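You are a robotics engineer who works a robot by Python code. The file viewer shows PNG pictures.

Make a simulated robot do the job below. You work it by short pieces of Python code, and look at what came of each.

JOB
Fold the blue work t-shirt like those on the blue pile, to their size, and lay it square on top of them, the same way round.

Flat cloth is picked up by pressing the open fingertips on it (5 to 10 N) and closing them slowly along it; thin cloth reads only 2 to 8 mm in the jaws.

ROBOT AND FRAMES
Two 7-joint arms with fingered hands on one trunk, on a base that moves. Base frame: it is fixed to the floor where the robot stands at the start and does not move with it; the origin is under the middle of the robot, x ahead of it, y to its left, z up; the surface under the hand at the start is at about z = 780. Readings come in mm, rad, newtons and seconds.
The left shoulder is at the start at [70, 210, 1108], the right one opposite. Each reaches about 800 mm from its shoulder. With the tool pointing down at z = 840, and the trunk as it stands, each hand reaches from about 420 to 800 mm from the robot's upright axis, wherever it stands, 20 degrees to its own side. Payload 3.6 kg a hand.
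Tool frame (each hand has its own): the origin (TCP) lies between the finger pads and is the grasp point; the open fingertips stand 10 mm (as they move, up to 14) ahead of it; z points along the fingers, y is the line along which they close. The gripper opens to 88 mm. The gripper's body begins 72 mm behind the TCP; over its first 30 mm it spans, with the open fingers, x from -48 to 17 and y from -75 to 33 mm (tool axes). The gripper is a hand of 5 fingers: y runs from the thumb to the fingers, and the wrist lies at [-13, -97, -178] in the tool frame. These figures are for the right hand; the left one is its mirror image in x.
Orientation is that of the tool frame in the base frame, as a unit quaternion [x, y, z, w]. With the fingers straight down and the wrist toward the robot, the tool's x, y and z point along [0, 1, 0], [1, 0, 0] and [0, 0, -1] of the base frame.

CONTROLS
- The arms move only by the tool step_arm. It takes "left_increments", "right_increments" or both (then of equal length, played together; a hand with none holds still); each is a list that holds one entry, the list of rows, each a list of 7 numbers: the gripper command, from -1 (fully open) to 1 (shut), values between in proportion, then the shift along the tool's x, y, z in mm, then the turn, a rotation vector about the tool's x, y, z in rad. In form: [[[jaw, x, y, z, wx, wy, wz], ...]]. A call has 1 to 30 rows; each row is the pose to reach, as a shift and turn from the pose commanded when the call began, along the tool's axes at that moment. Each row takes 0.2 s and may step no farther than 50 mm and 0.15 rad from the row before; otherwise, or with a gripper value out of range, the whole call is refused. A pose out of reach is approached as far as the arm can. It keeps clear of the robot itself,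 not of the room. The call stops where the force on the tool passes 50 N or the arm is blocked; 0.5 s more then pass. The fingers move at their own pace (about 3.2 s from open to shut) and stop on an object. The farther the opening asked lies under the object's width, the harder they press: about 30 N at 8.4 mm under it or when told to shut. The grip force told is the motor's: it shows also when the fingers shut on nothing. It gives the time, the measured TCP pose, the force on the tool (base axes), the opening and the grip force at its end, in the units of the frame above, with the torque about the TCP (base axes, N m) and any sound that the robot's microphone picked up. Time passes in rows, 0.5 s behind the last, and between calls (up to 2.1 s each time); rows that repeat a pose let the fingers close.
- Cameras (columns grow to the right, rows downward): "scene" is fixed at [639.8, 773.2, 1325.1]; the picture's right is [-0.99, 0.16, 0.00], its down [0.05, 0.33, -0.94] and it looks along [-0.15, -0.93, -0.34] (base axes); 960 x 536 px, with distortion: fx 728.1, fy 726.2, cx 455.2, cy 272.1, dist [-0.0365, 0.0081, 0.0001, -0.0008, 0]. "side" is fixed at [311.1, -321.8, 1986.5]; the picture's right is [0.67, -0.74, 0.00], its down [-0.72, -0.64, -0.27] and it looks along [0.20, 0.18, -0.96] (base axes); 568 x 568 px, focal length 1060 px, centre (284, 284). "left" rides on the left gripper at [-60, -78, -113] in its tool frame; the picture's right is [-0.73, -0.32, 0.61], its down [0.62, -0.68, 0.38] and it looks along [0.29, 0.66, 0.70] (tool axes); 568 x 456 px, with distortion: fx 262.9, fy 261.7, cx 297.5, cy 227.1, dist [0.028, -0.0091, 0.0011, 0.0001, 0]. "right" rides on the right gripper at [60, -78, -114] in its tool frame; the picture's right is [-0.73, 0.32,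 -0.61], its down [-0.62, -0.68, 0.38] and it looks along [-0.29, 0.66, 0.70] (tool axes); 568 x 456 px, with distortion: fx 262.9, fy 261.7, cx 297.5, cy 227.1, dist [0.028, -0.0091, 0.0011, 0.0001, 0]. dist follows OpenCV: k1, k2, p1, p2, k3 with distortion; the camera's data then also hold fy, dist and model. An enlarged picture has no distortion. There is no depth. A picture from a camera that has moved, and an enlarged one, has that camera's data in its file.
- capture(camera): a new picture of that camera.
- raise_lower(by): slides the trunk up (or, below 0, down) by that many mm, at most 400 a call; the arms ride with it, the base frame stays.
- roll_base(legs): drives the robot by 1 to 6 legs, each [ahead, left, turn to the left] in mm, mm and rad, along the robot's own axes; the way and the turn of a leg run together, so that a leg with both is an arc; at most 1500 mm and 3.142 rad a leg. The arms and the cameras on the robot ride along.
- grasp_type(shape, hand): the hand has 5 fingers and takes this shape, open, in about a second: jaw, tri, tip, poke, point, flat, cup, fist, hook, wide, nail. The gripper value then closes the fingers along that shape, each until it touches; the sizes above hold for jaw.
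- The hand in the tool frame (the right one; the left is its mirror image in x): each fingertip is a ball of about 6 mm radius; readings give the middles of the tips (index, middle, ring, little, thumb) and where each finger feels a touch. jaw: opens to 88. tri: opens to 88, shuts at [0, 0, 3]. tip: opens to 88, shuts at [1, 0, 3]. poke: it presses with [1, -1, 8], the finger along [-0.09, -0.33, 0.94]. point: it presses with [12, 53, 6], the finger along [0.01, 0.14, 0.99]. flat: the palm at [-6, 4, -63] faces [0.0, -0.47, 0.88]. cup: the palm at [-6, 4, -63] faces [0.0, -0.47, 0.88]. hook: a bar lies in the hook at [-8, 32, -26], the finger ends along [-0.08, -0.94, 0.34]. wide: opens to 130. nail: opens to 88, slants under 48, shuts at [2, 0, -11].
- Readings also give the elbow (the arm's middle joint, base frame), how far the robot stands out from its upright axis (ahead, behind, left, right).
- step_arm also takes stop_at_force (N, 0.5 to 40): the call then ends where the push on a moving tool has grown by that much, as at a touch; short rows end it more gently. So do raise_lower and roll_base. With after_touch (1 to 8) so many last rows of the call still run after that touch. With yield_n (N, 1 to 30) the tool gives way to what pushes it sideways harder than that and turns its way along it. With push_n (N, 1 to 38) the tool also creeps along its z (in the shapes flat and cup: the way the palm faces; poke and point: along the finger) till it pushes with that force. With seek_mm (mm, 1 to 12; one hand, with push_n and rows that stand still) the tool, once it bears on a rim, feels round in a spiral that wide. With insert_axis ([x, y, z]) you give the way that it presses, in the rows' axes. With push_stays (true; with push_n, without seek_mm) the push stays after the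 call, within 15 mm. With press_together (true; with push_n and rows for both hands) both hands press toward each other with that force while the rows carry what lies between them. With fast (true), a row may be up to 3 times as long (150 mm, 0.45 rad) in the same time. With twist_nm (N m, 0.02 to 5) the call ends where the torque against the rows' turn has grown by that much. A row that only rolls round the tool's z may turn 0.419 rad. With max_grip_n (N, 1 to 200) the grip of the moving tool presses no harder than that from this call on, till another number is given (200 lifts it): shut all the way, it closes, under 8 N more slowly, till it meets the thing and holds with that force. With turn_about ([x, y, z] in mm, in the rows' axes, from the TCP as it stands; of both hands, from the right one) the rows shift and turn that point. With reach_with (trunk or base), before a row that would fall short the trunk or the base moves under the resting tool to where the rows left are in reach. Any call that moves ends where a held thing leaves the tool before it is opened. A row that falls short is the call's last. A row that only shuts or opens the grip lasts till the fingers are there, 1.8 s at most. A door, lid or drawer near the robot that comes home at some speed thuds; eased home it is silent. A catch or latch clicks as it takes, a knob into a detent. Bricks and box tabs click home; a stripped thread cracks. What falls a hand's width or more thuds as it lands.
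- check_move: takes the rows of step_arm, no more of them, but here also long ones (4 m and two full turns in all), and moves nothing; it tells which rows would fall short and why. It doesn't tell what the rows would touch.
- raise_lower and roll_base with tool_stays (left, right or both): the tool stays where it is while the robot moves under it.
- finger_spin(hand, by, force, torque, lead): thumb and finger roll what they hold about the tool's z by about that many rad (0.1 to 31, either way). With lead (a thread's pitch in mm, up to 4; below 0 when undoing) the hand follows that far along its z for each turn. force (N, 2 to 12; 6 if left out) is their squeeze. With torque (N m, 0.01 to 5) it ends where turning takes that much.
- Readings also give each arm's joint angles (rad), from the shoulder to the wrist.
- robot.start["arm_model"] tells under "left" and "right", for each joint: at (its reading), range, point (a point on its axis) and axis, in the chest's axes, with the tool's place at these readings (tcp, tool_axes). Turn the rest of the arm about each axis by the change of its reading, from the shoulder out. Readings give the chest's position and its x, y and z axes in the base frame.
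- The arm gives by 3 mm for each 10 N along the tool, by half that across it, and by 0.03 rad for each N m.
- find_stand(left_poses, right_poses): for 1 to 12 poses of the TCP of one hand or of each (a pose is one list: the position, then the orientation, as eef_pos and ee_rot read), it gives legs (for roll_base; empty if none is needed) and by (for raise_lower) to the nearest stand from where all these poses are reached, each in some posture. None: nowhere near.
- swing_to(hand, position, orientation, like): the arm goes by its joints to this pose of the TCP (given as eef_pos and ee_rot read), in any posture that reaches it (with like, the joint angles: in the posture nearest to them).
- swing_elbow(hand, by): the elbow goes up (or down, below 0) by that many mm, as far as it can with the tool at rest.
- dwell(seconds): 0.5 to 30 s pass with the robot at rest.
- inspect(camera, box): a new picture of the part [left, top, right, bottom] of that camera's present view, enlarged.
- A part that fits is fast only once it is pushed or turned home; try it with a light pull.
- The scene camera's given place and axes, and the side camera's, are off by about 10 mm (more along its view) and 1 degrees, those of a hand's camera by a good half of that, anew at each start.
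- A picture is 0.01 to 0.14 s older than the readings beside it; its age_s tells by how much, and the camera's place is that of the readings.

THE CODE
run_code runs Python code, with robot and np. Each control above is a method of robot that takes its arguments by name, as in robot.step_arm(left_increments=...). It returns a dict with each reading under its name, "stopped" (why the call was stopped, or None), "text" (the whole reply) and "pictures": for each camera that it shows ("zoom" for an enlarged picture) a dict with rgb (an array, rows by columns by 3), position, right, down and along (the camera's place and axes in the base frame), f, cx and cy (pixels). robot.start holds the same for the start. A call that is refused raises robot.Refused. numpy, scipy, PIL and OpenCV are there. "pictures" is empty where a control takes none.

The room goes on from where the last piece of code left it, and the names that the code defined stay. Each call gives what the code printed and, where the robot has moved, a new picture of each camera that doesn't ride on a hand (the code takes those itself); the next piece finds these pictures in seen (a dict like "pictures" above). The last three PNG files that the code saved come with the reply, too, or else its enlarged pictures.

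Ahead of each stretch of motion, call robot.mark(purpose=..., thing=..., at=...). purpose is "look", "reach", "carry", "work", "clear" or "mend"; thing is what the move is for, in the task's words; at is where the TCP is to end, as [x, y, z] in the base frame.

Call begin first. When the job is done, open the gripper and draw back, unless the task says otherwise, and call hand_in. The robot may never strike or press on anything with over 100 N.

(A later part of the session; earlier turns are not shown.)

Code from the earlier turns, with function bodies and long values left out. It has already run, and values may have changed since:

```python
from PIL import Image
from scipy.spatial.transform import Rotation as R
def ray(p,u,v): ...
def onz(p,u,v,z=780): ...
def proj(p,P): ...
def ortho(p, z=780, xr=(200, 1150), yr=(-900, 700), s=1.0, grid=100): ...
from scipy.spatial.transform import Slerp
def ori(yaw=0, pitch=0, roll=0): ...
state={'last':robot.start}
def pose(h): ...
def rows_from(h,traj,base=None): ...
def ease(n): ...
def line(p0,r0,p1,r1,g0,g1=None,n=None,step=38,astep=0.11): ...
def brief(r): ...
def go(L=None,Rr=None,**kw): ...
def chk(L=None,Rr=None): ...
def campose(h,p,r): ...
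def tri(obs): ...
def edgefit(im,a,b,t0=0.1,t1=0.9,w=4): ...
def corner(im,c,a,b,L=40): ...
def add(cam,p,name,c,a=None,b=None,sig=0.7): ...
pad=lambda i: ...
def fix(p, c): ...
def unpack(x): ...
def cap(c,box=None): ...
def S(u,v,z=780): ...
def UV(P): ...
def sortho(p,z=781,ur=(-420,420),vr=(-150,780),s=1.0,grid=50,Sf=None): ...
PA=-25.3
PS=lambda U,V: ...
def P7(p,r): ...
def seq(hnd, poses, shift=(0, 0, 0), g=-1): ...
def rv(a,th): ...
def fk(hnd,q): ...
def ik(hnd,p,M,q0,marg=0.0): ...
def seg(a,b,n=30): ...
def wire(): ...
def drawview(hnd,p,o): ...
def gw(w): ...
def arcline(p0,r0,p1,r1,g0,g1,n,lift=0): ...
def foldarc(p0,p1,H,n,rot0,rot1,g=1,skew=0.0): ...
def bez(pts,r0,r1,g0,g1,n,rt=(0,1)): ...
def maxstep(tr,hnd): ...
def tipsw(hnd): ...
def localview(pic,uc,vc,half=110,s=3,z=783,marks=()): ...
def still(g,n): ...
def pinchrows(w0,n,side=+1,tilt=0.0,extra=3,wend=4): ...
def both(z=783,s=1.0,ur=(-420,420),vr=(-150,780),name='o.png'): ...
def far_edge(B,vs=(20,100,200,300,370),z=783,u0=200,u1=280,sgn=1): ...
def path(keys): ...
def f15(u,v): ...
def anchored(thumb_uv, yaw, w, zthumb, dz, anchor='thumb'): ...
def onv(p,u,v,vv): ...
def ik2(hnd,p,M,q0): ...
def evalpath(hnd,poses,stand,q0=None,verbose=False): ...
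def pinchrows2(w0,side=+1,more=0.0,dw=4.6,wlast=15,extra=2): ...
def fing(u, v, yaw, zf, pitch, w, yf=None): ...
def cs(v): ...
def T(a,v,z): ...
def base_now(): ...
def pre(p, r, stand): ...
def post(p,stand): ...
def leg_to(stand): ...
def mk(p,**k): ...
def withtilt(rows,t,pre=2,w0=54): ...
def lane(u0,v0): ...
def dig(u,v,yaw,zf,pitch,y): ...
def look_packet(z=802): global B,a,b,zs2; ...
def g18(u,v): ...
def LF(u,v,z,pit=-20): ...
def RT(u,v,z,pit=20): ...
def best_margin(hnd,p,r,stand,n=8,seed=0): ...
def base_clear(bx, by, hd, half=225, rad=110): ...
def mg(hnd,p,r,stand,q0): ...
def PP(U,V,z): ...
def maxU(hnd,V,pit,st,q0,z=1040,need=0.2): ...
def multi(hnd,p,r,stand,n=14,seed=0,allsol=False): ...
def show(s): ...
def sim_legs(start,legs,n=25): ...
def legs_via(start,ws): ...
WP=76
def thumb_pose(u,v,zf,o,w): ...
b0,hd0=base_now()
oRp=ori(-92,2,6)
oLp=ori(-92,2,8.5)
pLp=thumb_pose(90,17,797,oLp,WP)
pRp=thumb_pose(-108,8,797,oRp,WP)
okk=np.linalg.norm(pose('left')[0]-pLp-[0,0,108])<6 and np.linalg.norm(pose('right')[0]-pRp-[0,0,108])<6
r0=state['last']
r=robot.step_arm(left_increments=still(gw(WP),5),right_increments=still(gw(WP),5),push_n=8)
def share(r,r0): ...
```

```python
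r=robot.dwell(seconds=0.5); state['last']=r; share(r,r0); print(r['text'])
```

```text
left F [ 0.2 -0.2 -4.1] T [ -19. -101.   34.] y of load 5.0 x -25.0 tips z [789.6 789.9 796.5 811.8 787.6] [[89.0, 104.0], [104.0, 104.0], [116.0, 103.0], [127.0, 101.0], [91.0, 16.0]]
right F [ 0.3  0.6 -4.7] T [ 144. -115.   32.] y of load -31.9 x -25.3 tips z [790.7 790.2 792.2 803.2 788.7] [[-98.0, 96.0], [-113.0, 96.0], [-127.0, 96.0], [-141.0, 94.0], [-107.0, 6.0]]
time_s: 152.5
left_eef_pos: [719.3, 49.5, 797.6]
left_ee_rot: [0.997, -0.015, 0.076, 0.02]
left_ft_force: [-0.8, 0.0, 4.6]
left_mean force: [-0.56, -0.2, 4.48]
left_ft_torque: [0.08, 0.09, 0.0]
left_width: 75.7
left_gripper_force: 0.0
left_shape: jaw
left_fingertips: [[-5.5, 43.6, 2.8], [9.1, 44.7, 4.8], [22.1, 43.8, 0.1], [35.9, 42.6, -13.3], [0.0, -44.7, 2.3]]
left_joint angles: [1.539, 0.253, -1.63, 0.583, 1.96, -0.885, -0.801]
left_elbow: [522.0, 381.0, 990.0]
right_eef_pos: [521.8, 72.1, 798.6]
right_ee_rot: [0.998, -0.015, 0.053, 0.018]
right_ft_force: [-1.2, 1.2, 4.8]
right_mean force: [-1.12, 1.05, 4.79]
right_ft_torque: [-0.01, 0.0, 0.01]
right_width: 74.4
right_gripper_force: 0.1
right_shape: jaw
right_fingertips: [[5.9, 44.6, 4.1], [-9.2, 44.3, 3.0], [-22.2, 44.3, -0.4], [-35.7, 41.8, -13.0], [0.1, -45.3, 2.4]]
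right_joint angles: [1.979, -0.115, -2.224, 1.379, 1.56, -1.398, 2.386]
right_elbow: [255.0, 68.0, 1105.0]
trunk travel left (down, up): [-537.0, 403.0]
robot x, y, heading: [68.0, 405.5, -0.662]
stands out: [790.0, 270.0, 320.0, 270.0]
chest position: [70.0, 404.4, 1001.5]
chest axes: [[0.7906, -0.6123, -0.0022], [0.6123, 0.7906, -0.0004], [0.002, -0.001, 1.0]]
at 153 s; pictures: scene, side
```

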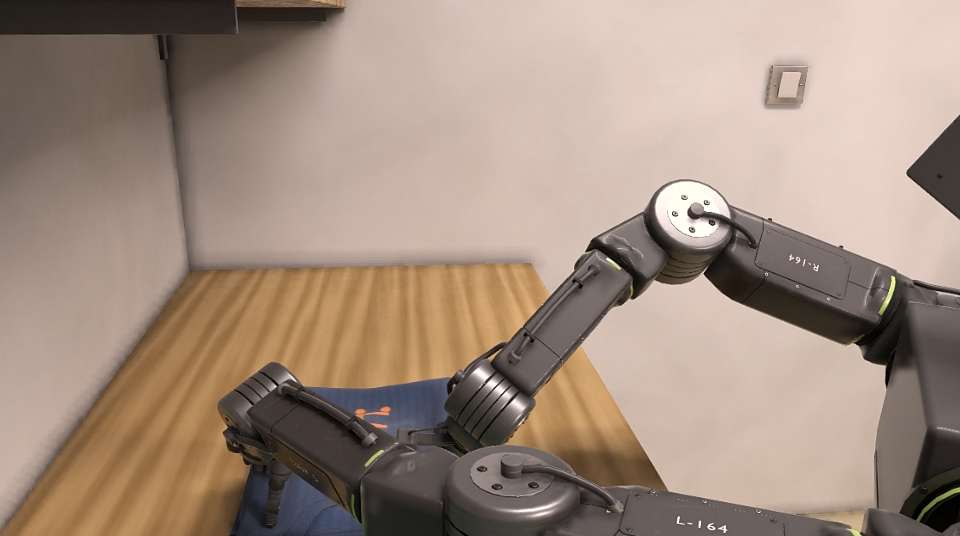

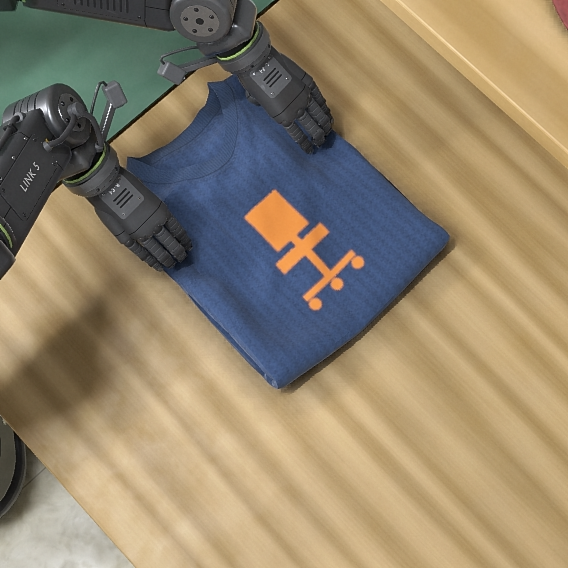

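```python
robot.mark(purpose='reach',thing='folded blue work t-shirt: pinch all layers at its shoulders',at=[float(x) for x in pose('left')[0]])
rows=[[gw(WP),0,0,0,0,0,0]]*3+[[gw(w_),0,0,0,0,0,0] for w_ in np.linspace(WP,44,8)[1:]]
r=robot.step_arm(left_increments=[rows],right_increments=[rows],push_n=8,max_grip_n=18); state['last']=r; brief(r); share(r,r0)
look_packet(798)
```

```text
left [719.9  49.8 796.5] [ 0.997 -0.015  0.076  0.02 ] F [-0.3, 0.4, 8.0] w 44.0 g 9.7 elb [521.0, 380.0, 989.0]
right [521.9  72.4 797.4] [ 0.998 -0.015  0.054  0.018] F [-0.4, 0.7, 6.9] w 38.1 g 10.3 elb [255.0, 68.0, 1104.0]
t 156.8 stopped None base [68.0, 405.5, -0.662] chest [69.4, 404.8, 1001.5]
left F [ 1.2 -0.5 -7.4] T [ 84. -34.  42.] y of load -10.6 x -6.1 tips z [787.7 790.2 794.6 806.3 786.5] [[89.0, 89.0], [103.0, 86.0], [118.0, 84.0], [128.0, 85.0], [93.0, 31.0]]
right F [ 1.4  1.1 -6.7] T [ 28. -71.   1.] y of load -5.7 x -12.5 tips z [789.5 787.8 788.7 798.  787.9] [[-100.0, 74.0], [-114.0, 77.0], [-128.0, 77.0], [-142.0, 78.0], [-106.0, 29.0]]
[array([89., 89.]), array([103.,  86.]), array([118.,  84.]), array([128.,  85.]), array([93., 31.])] [793.7 796.2 800.6 812.3 792.5]
[array([-100.,   74.]), array([-114.,   77.]), array([-128.,   77.]), array([-142.,   78.]), array([-106.,   29.])] [795.5 793.8 794.7 804.  793.9]
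at 158 s; pictures: scene, side, o.png, z2.png, l.png
```

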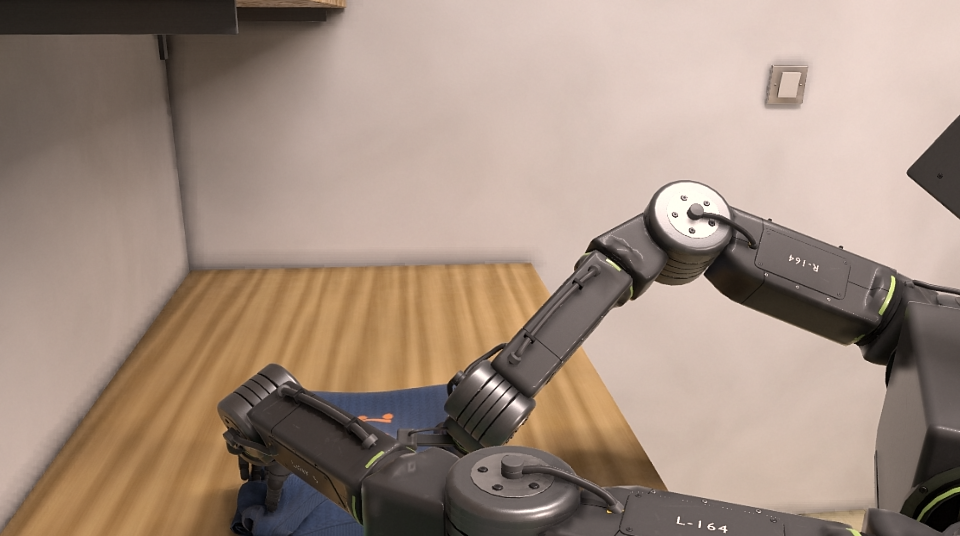

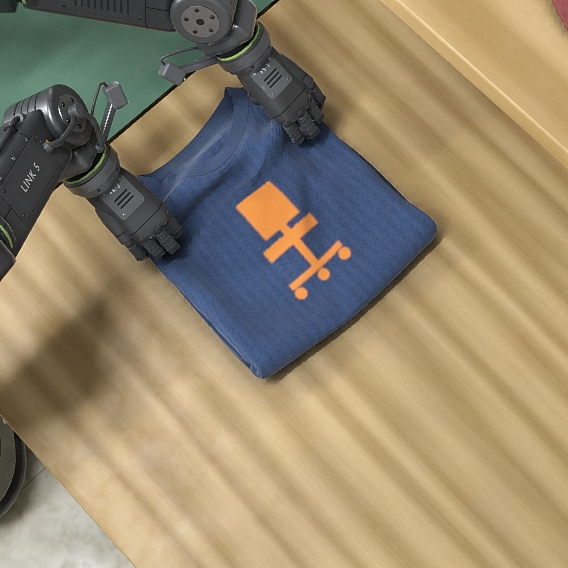

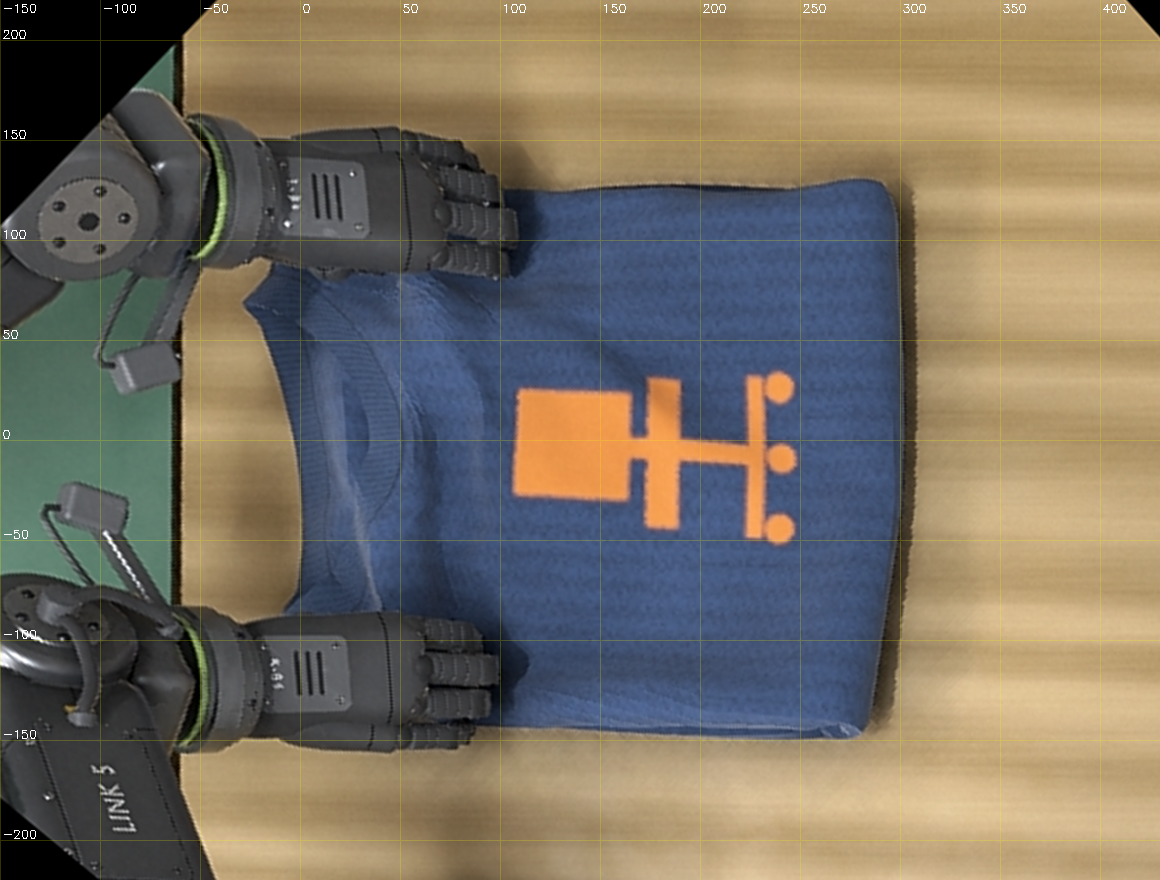

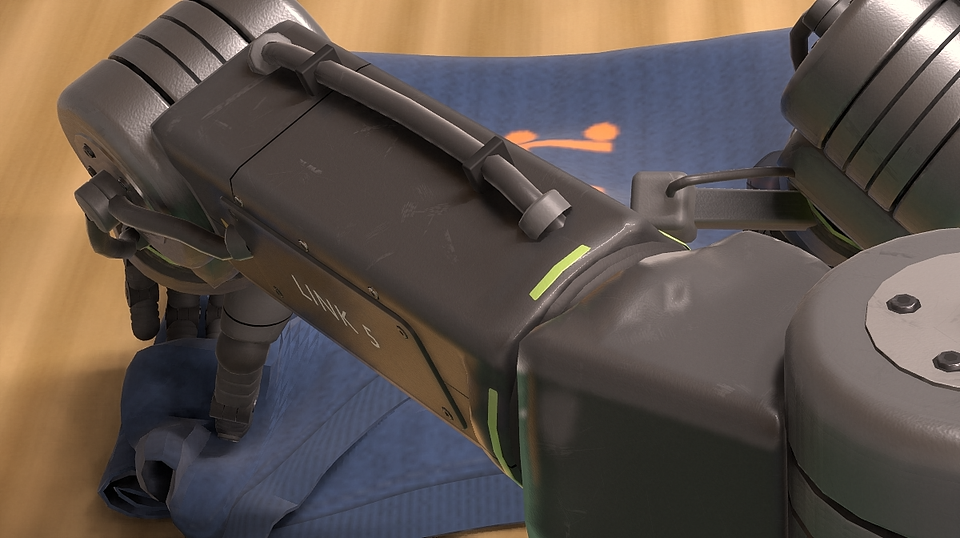

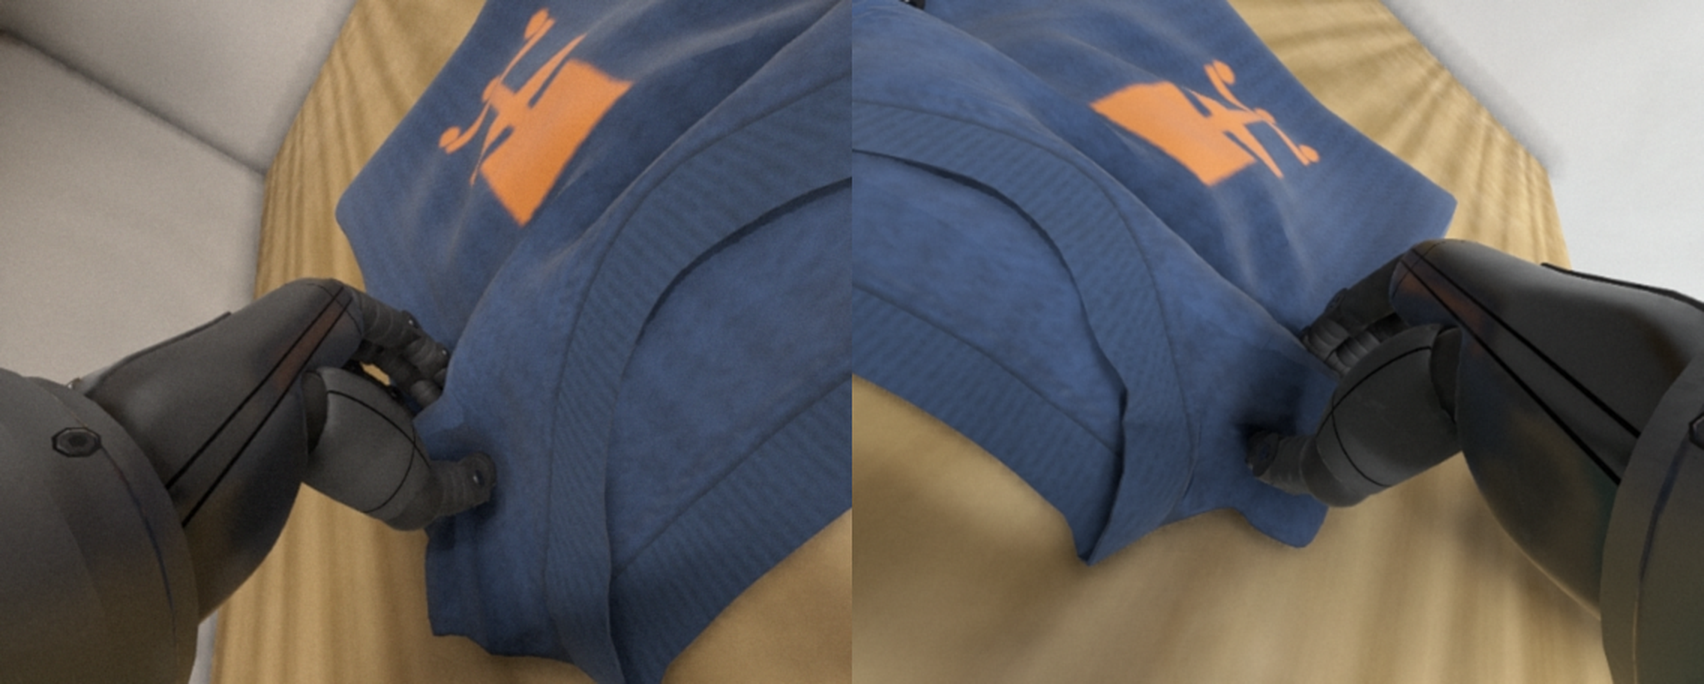

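```python
def closing(w0,n): return [[gw(w_),0,0,0,0,0,0] for w_ in np.linspace(w0,15,n+1)[1:]]+[[1.0,0,0,0,0,0,0]]*4
r=robot.step_arm(left_increments=[closing(42,6)],right_increments=[closing(38,6)],push_n=7,max_grip_n=18); state['last']=r; brief(r); share(r,r0)
look_packet(798); print([l for l in r['text'].split('\n') if 'touch' in l or 'feel' in l or 'tips' in l])
```

```text
left [719.2  48.9 795.9] [ 0.997 -0.016  0.075  0.023] F [-0.8, -0.8, 8.6] w 15.4 g 17.7 elb [522.0, 381.0, 988.0]
right [521.6  71.9 797.6] [ 0.998 -0.014  0.053  0.02 ] F [-0.6, -1.7, 6.5] w 16.3 g 18.0 elb [255.0, 68.0, 1104.0]
t 161.7 stopped None base [68.0, 405.5, -0.662] chest [69.5, 404.4, 1001.5]
left F [ 0.8  0.8 -8. ] T [-114.  -17.   12.] y of load 13.3 x -3.1 tips z [787.4 789.2 792.6 805.3 788.8] [[88.0, 77.0], [102.0, 74.0], [116.0, 72.0], [125.0, 70.0], [91.0, 53.0]]
right F [ 1.2  3.5 -6.2] T [ 34. -59. -49.] y of load -10.6 x -11.2 tips z [789.7 790.  788.6 798.6 790.7] [[-99.0, 67.0], [-114.0, 67.0], [-130.0, 65.0], [-142.0, 64.0], [-104.0, 44.0]]
[array([88., 77.]), array([102.,  74.]), array([116.,  72.]), array([125.,  70.]), array([91., 53.])] [793.4 795.2 798.6 811.3 794.8]
[array([-99.,  67.]), array([-114.,   67.]), array([-130.,   65.]), array([-142.,   64.]), array([-104.,   44.])] [795.7 796.  794.6 804.6 796.7]
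['left_fingertips: [[-5.3, 16.2, 2.4], [9.0, 14.0, 2.7], [23.0, 12.3, 1.3], [34.3, 11.1, -9.9], [-1.7, -7.8, 0.5]]', 'right_fingertips: [[6.5, 15.5, 3.2], [-8.3, 14.8, 1.3], [-24.4, 12.8, 0.9], [-35.8, 11.5, -10.4], [2.3, -7.7, 0.9]]']
at 162 s; pictures: scene, side, o.png, z2.png, l.png
```

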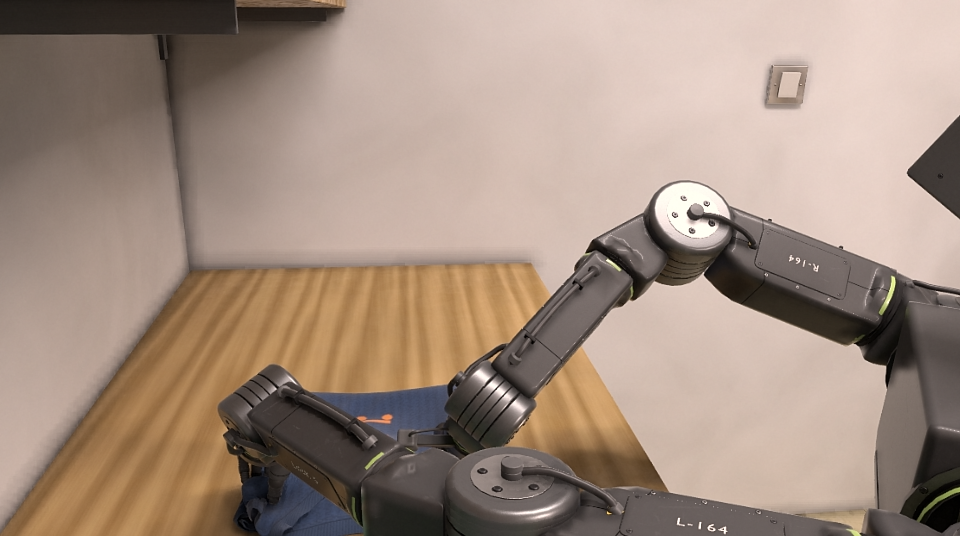

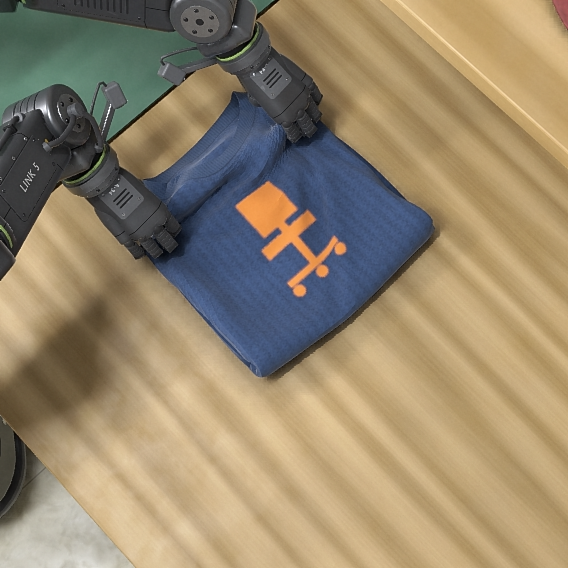

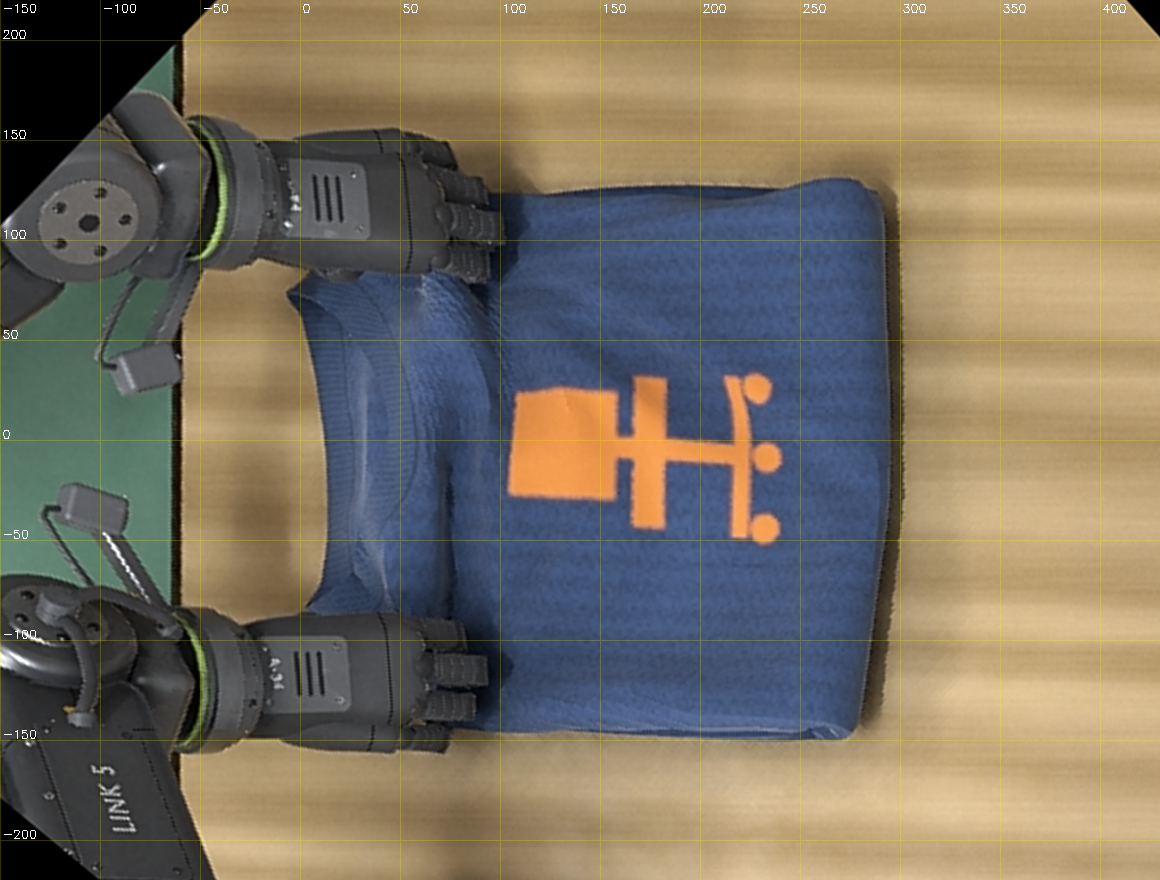

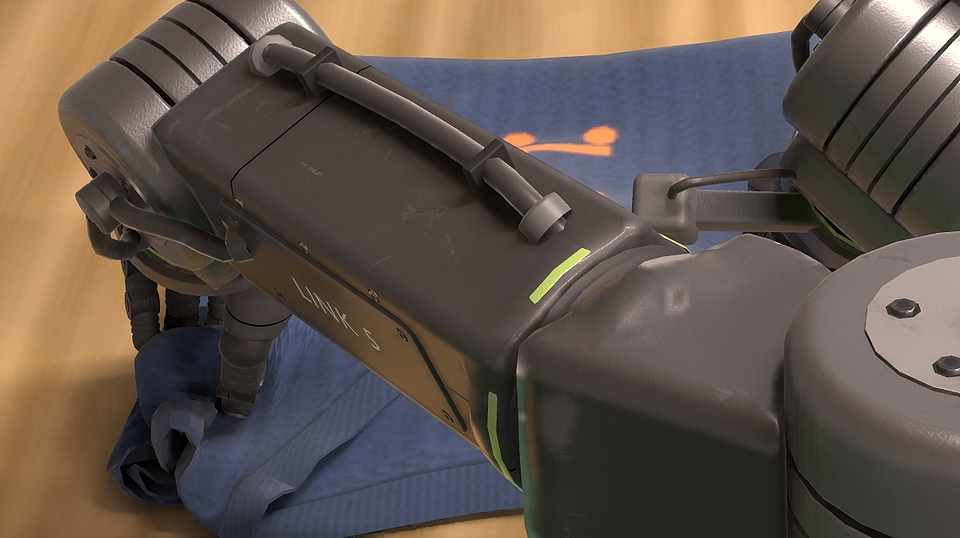

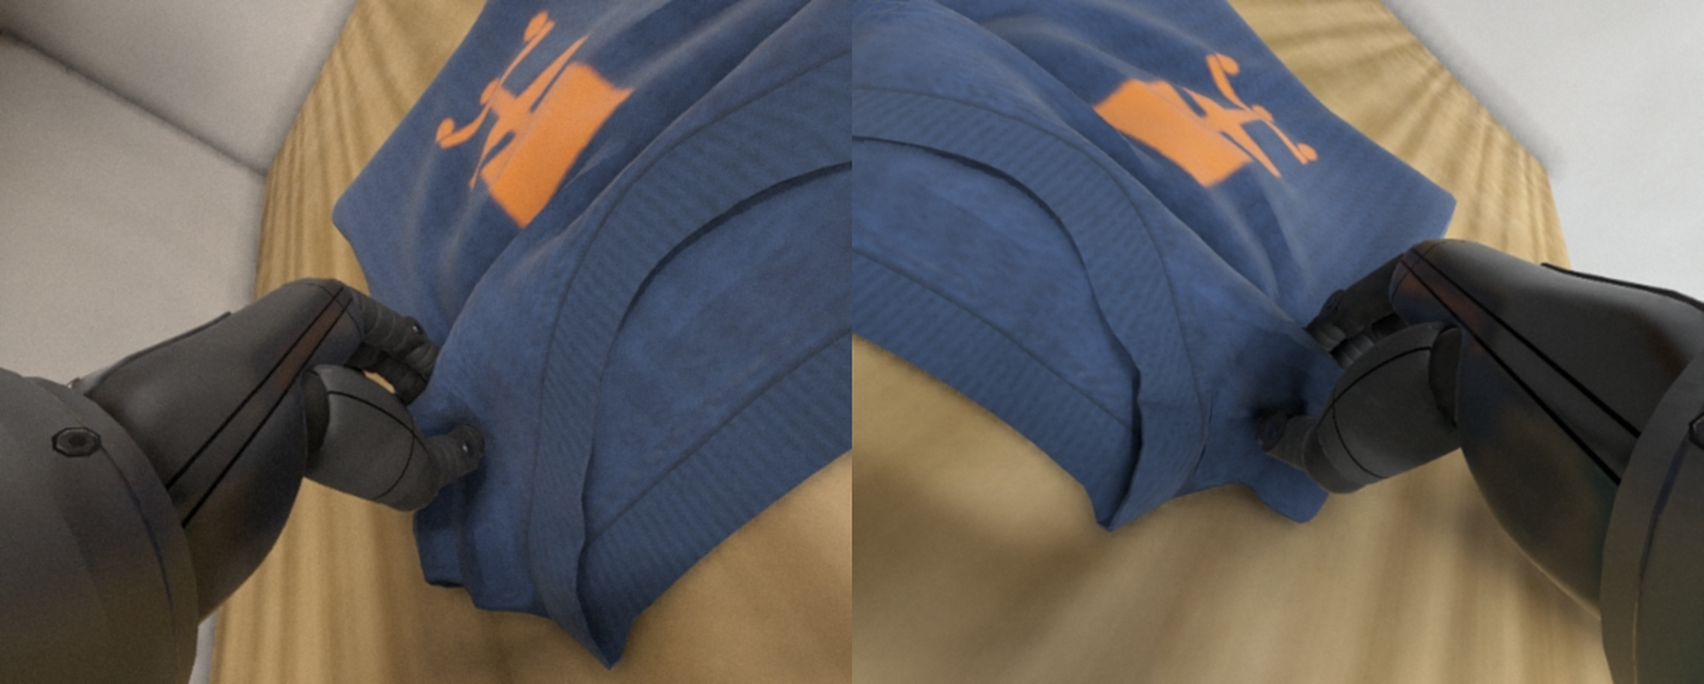

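```python
def PP(U,V,z): x,y=PS(U,V); return np.array([x,y,z],float)
hold={'left':pose('left'),'right':pose('right')}
robot.mark(purpose='carry',thing='folded blue work t-shirt, onto the blue pile',at=[float(x) for x in PP(135,-100,830)])
r=robot.raise_lower(by=55); state['last']=r; brief(r)
look_packet(798)
```

```text
left [721.1  49.5 846.7] [ 0.997 -0.016  0.075  0.02 ] F [-0.3, -0.7, -0.8] w 13.2 g 18.3 elb [523.0, 382.0, 1042.0]
right [522.8  72.2 848.9] [ 0.998 -0.014  0.053  0.018] F [-0.1, 0.4, -1.9] w 11.7 g 17.9 elb [256.0, 68.0, 1158.0]
t 163.2 stopped None base [68.0, 405.5, -0.662] chest [71.7, 403.4, 1056.5]
[array([90., 75.]), array([104.,  72.]), array([119.,  71.]), array([128.,  69.]), array([93., 53.])] [843.5 845.5 849.6 861.9 844.9]
[array([-99.,  66.]), array([-114.,   65.]), array([-128.,   62.]), array([-141.,   62.]), array([-103.,   43.])] [846.3 844.8 847.5 856.  848. ]
at 164 s; pictures: scene, side, o.png, z2.png, l.png
```

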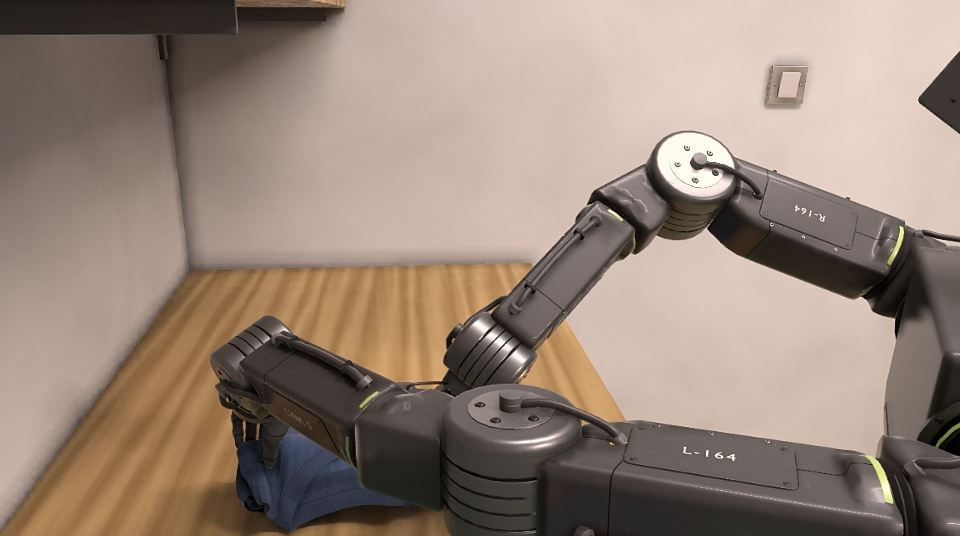

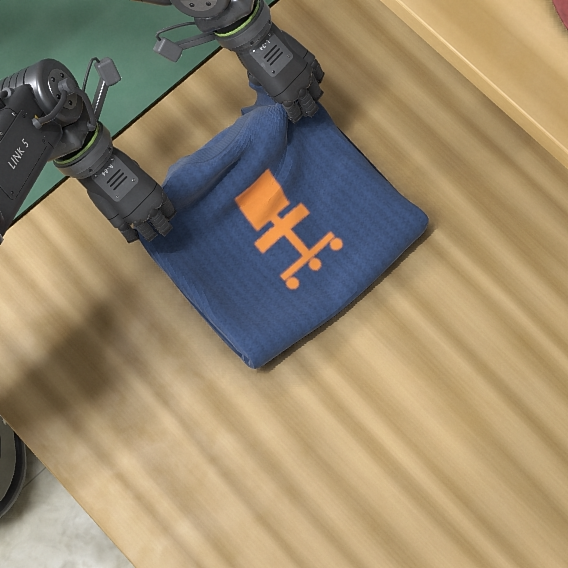

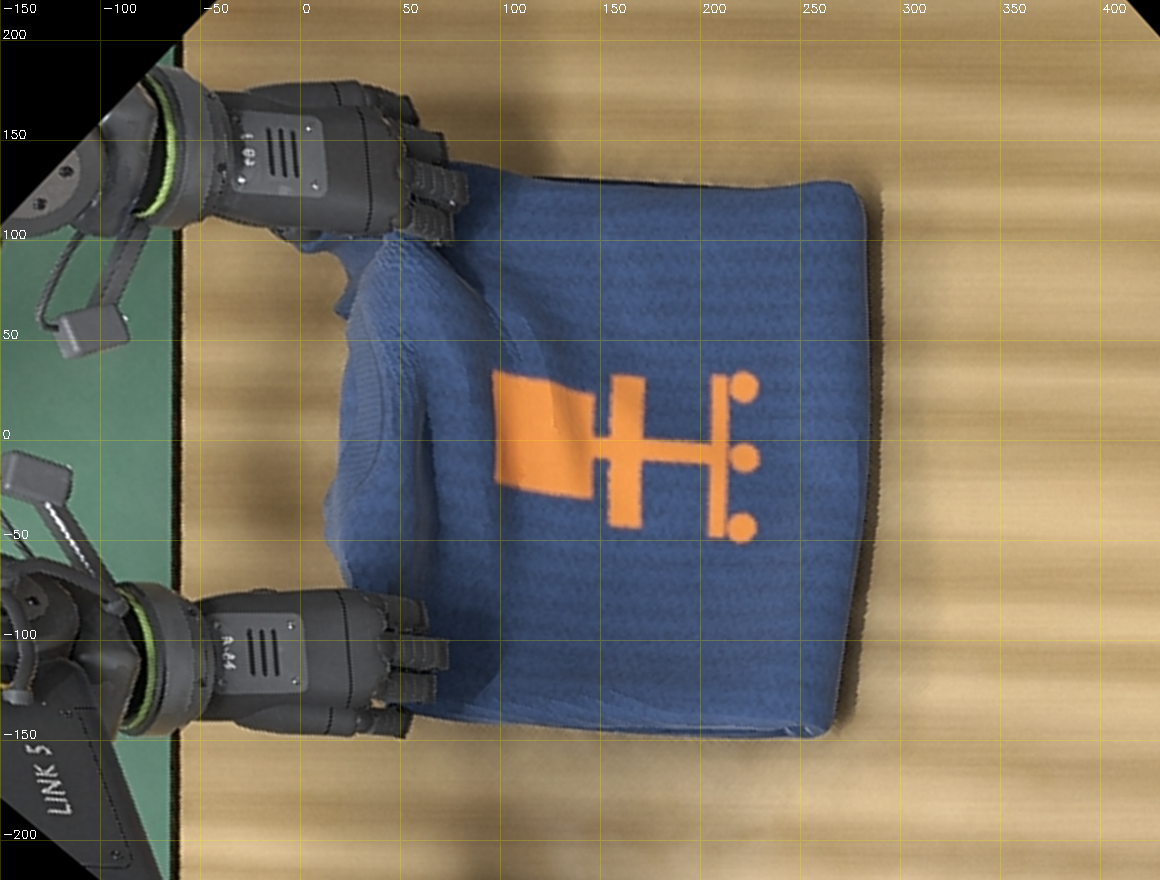

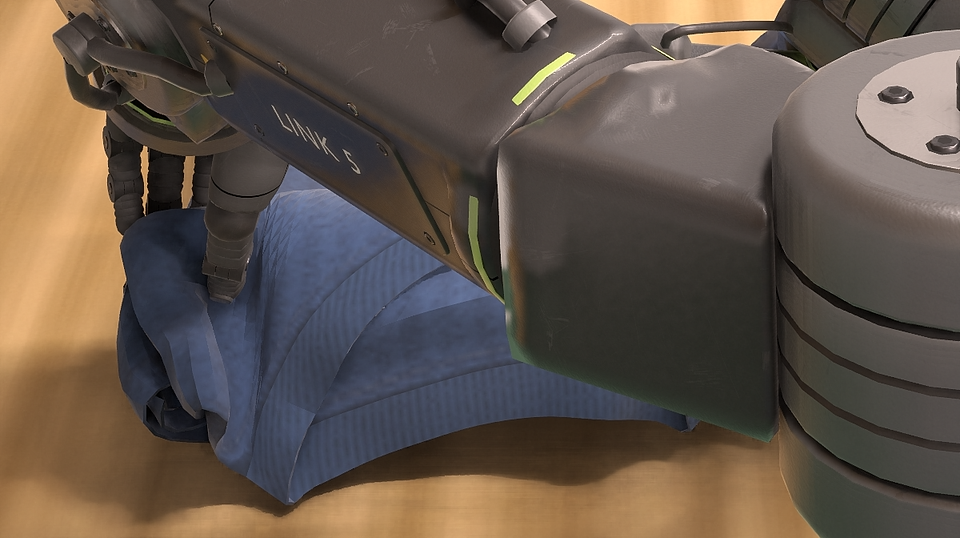

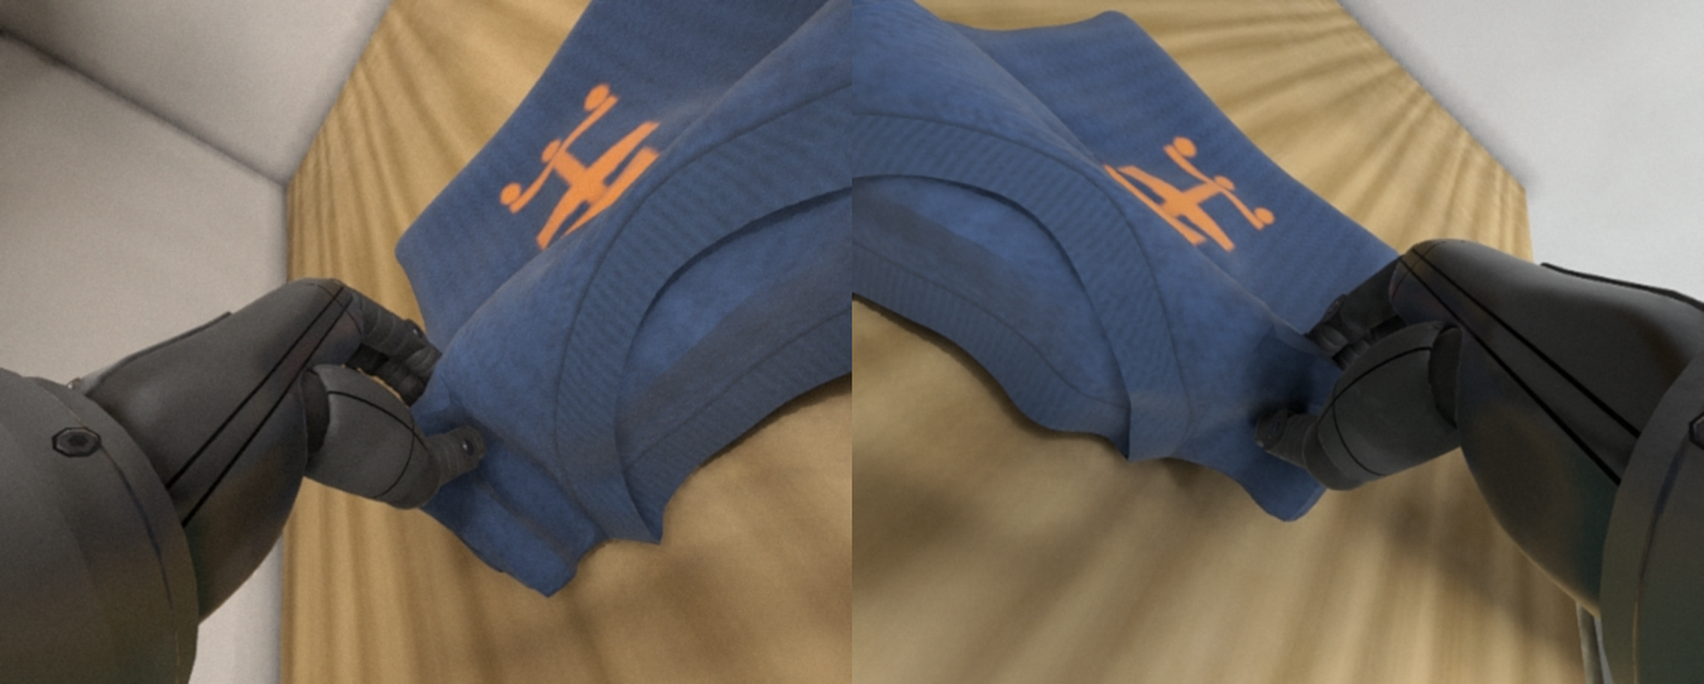

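```python
HS=99.7
def two(M,psi,pit,roll=3,skew=2,hs=HS,dz=0):
    n=np.array([-np.sin(np.radians(psi)),np.cos(np.radians(psi)),0])
    o=ori(psi+skew,0,roll); o=R.from_rotvec(-np.radians(pit)*n)*o
    return (np.array(M)+hs*n+[0,0,dz],o),(np.array(M)-hs*n-[0,0,dz],o)
print(two([0,0,0],0,30)[0][1].apply([0,0,1]).round(2))
VC=2
keys=[(300,1085,20),(362,1050,55),(320,1015,45),(260,975,30),(180,920,5),(115,885,-15),(127,830,0),(95,830,0)]
def eval_stand(st,keys,verbose=False):
    out=[]
    for i,hnd in enumerate(['left','right']):
        q=np.array([1.5,0.5,-1.5,1.0,1.4,-0.6,0.2]) if i==0 else np.array([1.9,0.0,-2.1,1.0,1.5,-1.0,1.6]); ms=[]
        for U,z,pit in keys:
            m,q=mg(hnd,*two(PP(U,VC,z),PA,pit)[i],st,q); ms.append(m)
            if verbose: print('   ',hnd,U,z,pit,round(m,2),q.round(2))
        out.append(np.round(ms,2))
    return out
for hd in (-6,-10,-14,-18):
  for by in (720,760,800,840):
    bx=220
    while min(base_clear(bx,by,hd))<22: bx-=2
    for z in (1060,):
        o=eval_stand((bx,by,hd,z),keys); print(hd,bx,by,z,o[0],o[1])
```

```text
[ 0.5   0.05 -0.87]
-6 134 720 1060 [-0.17 -0.06  0.59  0.54  0.36  0.3   0.55  0.51] [0.3  0.35 0.23 0.22 0.27 0.28 0.28 0.27]
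-6 138 760 1060 [-0.19 -0.08  0.54  0.55  0.36  0.3   0.53  0.49] [0.32 0.36 0.24 0.23 0.28 0.29 0.29 0.27]
-6 140 800 1060 [-0.26 -0.16  0.61  0.76  0.45  0.31  0.52  0.47] [0.34 0.39 0.27 0.24 0.28 0.29 0.29 0.27]
-6 142 840 1060 [-0.37 -0.26  0.44  0.65  0.4   0.3   0.5   0.45] [0.36 0.44 0.31 0.26 0.28 0.29 0.29 0.26]
-10 128 720 1060 [-0.07  0.39  0.79  0.6   0.38  0.3   0.55  0.51] [0.14 0.27 0.29 0.24 0.27 0.27 0.29 0.27]
-10 130 760 1060 [-0.11  0.26  0.66  0.55  0.37  0.3   0.53  0.48] [0.32 0.4  0.31 0.25 0.29 0.29 0.3  0.28]
-10 132 800 1060 [-0.18 -0.07  0.6   0.56  0.37  0.3   0.51  0.46] [0.37 0.5  0.33 0.27 0.3  0.29 0.31 0.29]
-10 136 840 1060 [-0.26 -0.15  0.55  0.59  0.38  0.3   0.49  0.45] [0.39 0.53 0.37 0.29 0.3  0.3  0.31 0.29]
-14 120 720 1060 [0.27 0.53 0.92 0.7  0.41 0.29 0.55 0.51] [-0.26 -0.14  0.2   0.26  0.26  0.25  0.28  0.26]
-14 124 760 1060 [0.24 0.5  0.86 0.61 0.39 0.29 0.53 0.48] [-0.11  0.14  0.34  0.28  0.29  0.28  0.31  0.29]
-14 126 800 1060 [-0.08  0.35  0.76  0.58  0.38  0.29  0.5   0.46] [-0.02  0.3   0.42  0.3   0.3   0.29  0.32  0.3 ]
-14 128 840 1060 [-0.17 -0.07  0.65  0.57  0.37  0.29  0.49  0.44] [0.32 0.41 0.46 0.32 0.31 0.3  0.33 0.31]
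-18 114 720 1060 [0.48 0.65 0.98 0.68 0.4  0.28 0.55 0.51] [-0.5  -0.4  -0.09  0.14  0.17  0.16  0.2   0.2 ]
-18 116 760 1060 [0.43 0.61 0.92 0.62 0.38 0.28 0.53 0.48] [-0.37 -0.27  0.12  0.27  0.27  0.25  0.3   0.28]
-18 120 800 1060 [0.33 0.55 0.86 0.56 0.37 0.28 0.5  0.45] [-0.26 -0.15  0.27  0.33  0.3   0.28  0.33  0.31]
-18 122 840 1060 [-0.07  0.36  0.74  0.53  0.36  0.29  0.48  0.43] [-0.2  -0.09  0.38  0.36  0.32  0.29  0.35  0.32]
at 164 s; pictures: none, as the robot has not moved
```

```python
pics={}
def scan(nm,v,depth=0):
    if isinstance(v,dict):
        if 'rgb' in v and 'position' in v: pics[nm]=v
        elif depth<3:
            for k,x in list(v.items()): scan(f'{nm}.{k}',x,depth+1)
    elif isinstance(v,(list,tuple)) and depth<2 and len(v)<50:
        for i,x in enumerate(v): scan(f'{nm}[{i}]',x,depth+1)
for k,v in list(globals().items()):
    if not k.startswith('_') and k not in ('pics',): scan(k,v)
scan('start',robot.start)
seen_ids=set()
for k,p in pics.items():
    if id(p['rgb']) in seen_ids: continue
    seen_ids.add(id(p['rgb']))
    H_,W_=p['rgb'].shape[:2]
    try:
        q=proj(p,[[640,773,1325],[800,750,812]]); ins=[(0<=x<W_ and 0<=y<H_) for x,y in q]
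    except Exception as e: continue
    if any(ins): print(k,np.round(p['position']),q.round().tolist(),ins,round(p['f']))
print(len(seen_ids))
```

```text
P0.left [ 412.  -44. 1210.] [[-10000.0, -10000.0], [137.0, 360.0]] [np.False_, np.True_] 263
P1 [ 550.  547. 1175.] [[-10000.0, -10000.0], [473.0, 148.0]] [np.False_, np.True_] 263
Z1 [ 550.  547. 1175.] [[-10000.0, -10000.0], [366.0, 198.0]] [np.False_, np.True_] 443
P2 [ 498.  396. 1118.] [[-10000.0, -10000.0], [337.0, 135.0]] [np.False_, np.True_] 263
Z2 [ 498.  396. 1118.] [[-10000.0, -10000.0], [159.0, 134.0]] [np.False_, np.True_] 542
Z2b [ 498.  396. 1118.] [[-10000.0, -10000.0], [56.0, 306.0]] [np.False_, np.True_] 841
Z2d [ 498.  396. 1118.] [[-10000.0, -10000.0], [192.0, 198.0]] [np.False_, np.True_] 583
P3 [135. 461. 973.] [[-10000.0, -10000.0], [23.0, 436.0]] [np.False_, np.True_] 263
zr [493.  68. 893.] [[648.0, -234.0], [434.0, 98.0]] [np.False_, np.True_] 316
start.pictures.left [ 412.  -44. 1210.] [[-10000.0, -10000.0], [137.0, 360.0]] [np.False_, np.True_] 263
44
at 164 s; pictures: none, as the robot has not moved
```

```python
H=(124,760,-12)
pL,oL=pose('left'); pR,oR=pose('right')
M0=(pL+pR)/2; d=pL-pR; psi0=np.degrees(np.arctan2(d[1],d[0]))-90; print(M0,psi0,np.linalg.norm(d))
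b0,hd0=base_now()
def carry_traj(M1,psi1,n,pit1=0,ctrl=None):
    TL=[];TR=[]; cL,cR=two(M1,psi1,pit1)
    # orientation in the frame of the hands' line, blended from the present one
    rel=lambda o,psi: R.from_euler('z',-psi,degrees=True)*o
    sL=Slerp([0,1],R.concatenate([rel(oL,psi0),rel(cL[1],psi1)])); sR=Slerp([0,1],R.concatenate([rel(oR,psi0),rel(cR[1],psi1)]))
    for t in ease(n):
        t=min(t,1); M=M0+(np.array(M1)-M0)*t; psi=psi0+(psi1-psi0)*t; Z=R.from_euler('z',psi,degrees=True); nn=Z.apply([0,1,0])
        TL.append((M+HS*nn,Z*sL(t),1.0)); TR.append((M-HS*nn,Z*sR(t),1.0))
    return TL,TR
for zc in (1056,1120,1160):
    dz=zc-1056
    M1,o1=pre(PP(100,VC,1078-dz),ori(PA),H); psi1=PA+np.degrees(hd0)-H[2]
    TL,TR=carry_traj(M1,psi1,16); st=(b0[0],b0[1],np.degrees(hd0),1056)
    print(zc,M1.round(),psi1); print(evalpath('left',[(p,r) for p,r,g in TL],st)); print(evalpath('right',[(p,r) for p,r,g in TR],st))
    o=eval_stand((*H,zc),[(100,1078,0),(230,1078,25),(362,1060,50),(362,1045,55),(320,1015,45),(260,975,30),(180,920,5),(115,885,-15),(127,830,0),(95,830,0)]); print(o[0],o[1])
```

```text
[621.95  60.85 847.8 ] -96.5303950292185 199.60716420008583
1056 [ 622.  164. 1078.] -51.229806037660495
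0.49j6 0.49j6 0.48j6 0.48j6 0.47j6 0.46j6 0.45j6 0.43j6 0.41j6 0.39j6 0.37j6 0.34j6 0.32j6 0.30j6 0.29j6 0.27j6
0.13j6 0.14j6 0.16j6 0.17j6 0.18j6 0.19j6 0.20j6 0.21j6 0.22j6 0.22j6 0.23j6 0.23j6 0.23j6 0.23j6 0.23j6 0.23j6
[ 0.26  0.65 -0.03  0.31  0.76  0.59  0.38  0.29  0.53  0.48] [0.22 0.31 0.23 0.27 0.35 0.27 0.29 0.28 0.31 0.29]
1120 [ 622.  164. 1014.] -51.229806037660495
0.49j6 0.49j6 0.49j6 0.50j6 0.49j6 0.49j6 0.48j6 0.46j6 0.45j6 0.43j6 0.41j6 0.39j6 0.37j6 0.35j6 0.34j6 0.33j6
0.13j6 0.14j6 0.16j6 0.17j6 0.18j6 0.19j6 0.21j6 0.22j6 0.23j6 0.24j6 0.25j6 0.25j6 0.26j6 0.27j6 0.27j6 0.27j6
[ 0.31  0.71 -0.02  0.22  0.83  0.83  0.49  0.34  0.59  0.55] [0.27 0.3  0.25 0.25 0.37 0.25 0.29 0.3  0.3  0.28]
1160 [622. 164. 974.] -51.229806037660495
0.50j6 0.50j6 0.50j6 0.50j6 0.50j6 0.50j6 0.49j6 0.48j6 0.47j6 0.45j6 0.43j6 0.42j6 0.40j6 0.38j6 0.37j6 0.36j6
0.13j6 0.14j6 0.16j6 0.17j6 0.18j6 0.20j6 0.21j6 0.22j6 0.23j6 0.24j6 0.25j6 0.26j6 0.27j6 0.28j6 0.28j6 0.29j6
[ 0.34  0.74 -0.05 -0.06  0.78  0.85  0.5   0.37  0.64  0.59] [0.28 0.3  0.22 0.19 0.38 0.25 0.29 0.31 0.31 0.27]
at 164 s; pictures: none, as the robot has not moved
```

```python
H=(122,757,-12.6)
M1,o1=pre(PP(100,VC,1080),ori(PA),H); psi1=PA+np.degrees(hd0)-H[2]
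TL,TR=carry_traj(M1,psi1,17); c=chk(L=TL,Rr=TR)
if 'every row' in c['text']:
    r=go(L=TL,Rr=TR)
    a=cap('left');b=cap('right'); Image.fromarray(np.hstack([a['rgb'],b['rgb']])).resize((1704,684),Image.LANCZOS).save('l.png')
    zs2=cap('scene',[130,230,620,536]); Image.fromarray(zs2['rgb']).save('z2.png')
```

```text
every row is in reach
left fingertips at the last pose, as now bent (base frame): [[711.0, 222.0, 1076.0], [719.0, 232.0, 1078.0], [728.0, 243.0, 1080.0], [736.0, 251.0, 1092.0], [698.0, 240.0, 1079.0]]
right fingertips at the last pose, as now bent (base frame): [[564.0, 101.0, 1077.0], [552.0, 94.0, 1077.0], [540.0, 87.0, 1079.0], [529.0, 79.0, 1089.0], [547.0, 116.0, 1080.0]]
left [ 703.6  235.9 1079.8] [ 0.935  0.353  0.023 -0.01 ] F [0.1, -0.6, -1.2] w 11.4 g 17.7 elb [529.0, 573.0, 1185.0]
right [ 551.5  109.3 1079.9] [ 0.936  0.351  0.024 -0.007] F [-1.2, 0.7, -0.9] w 11.4 g 18.0 elb [190.0, 75.0, 1261.0]
t 170.0 stopped None base [68.0, 405.5, -0.662] chest [71.5, 404.3, 1056.4]
at 171 s; pictures: scene, side, l.png, z2.png
```

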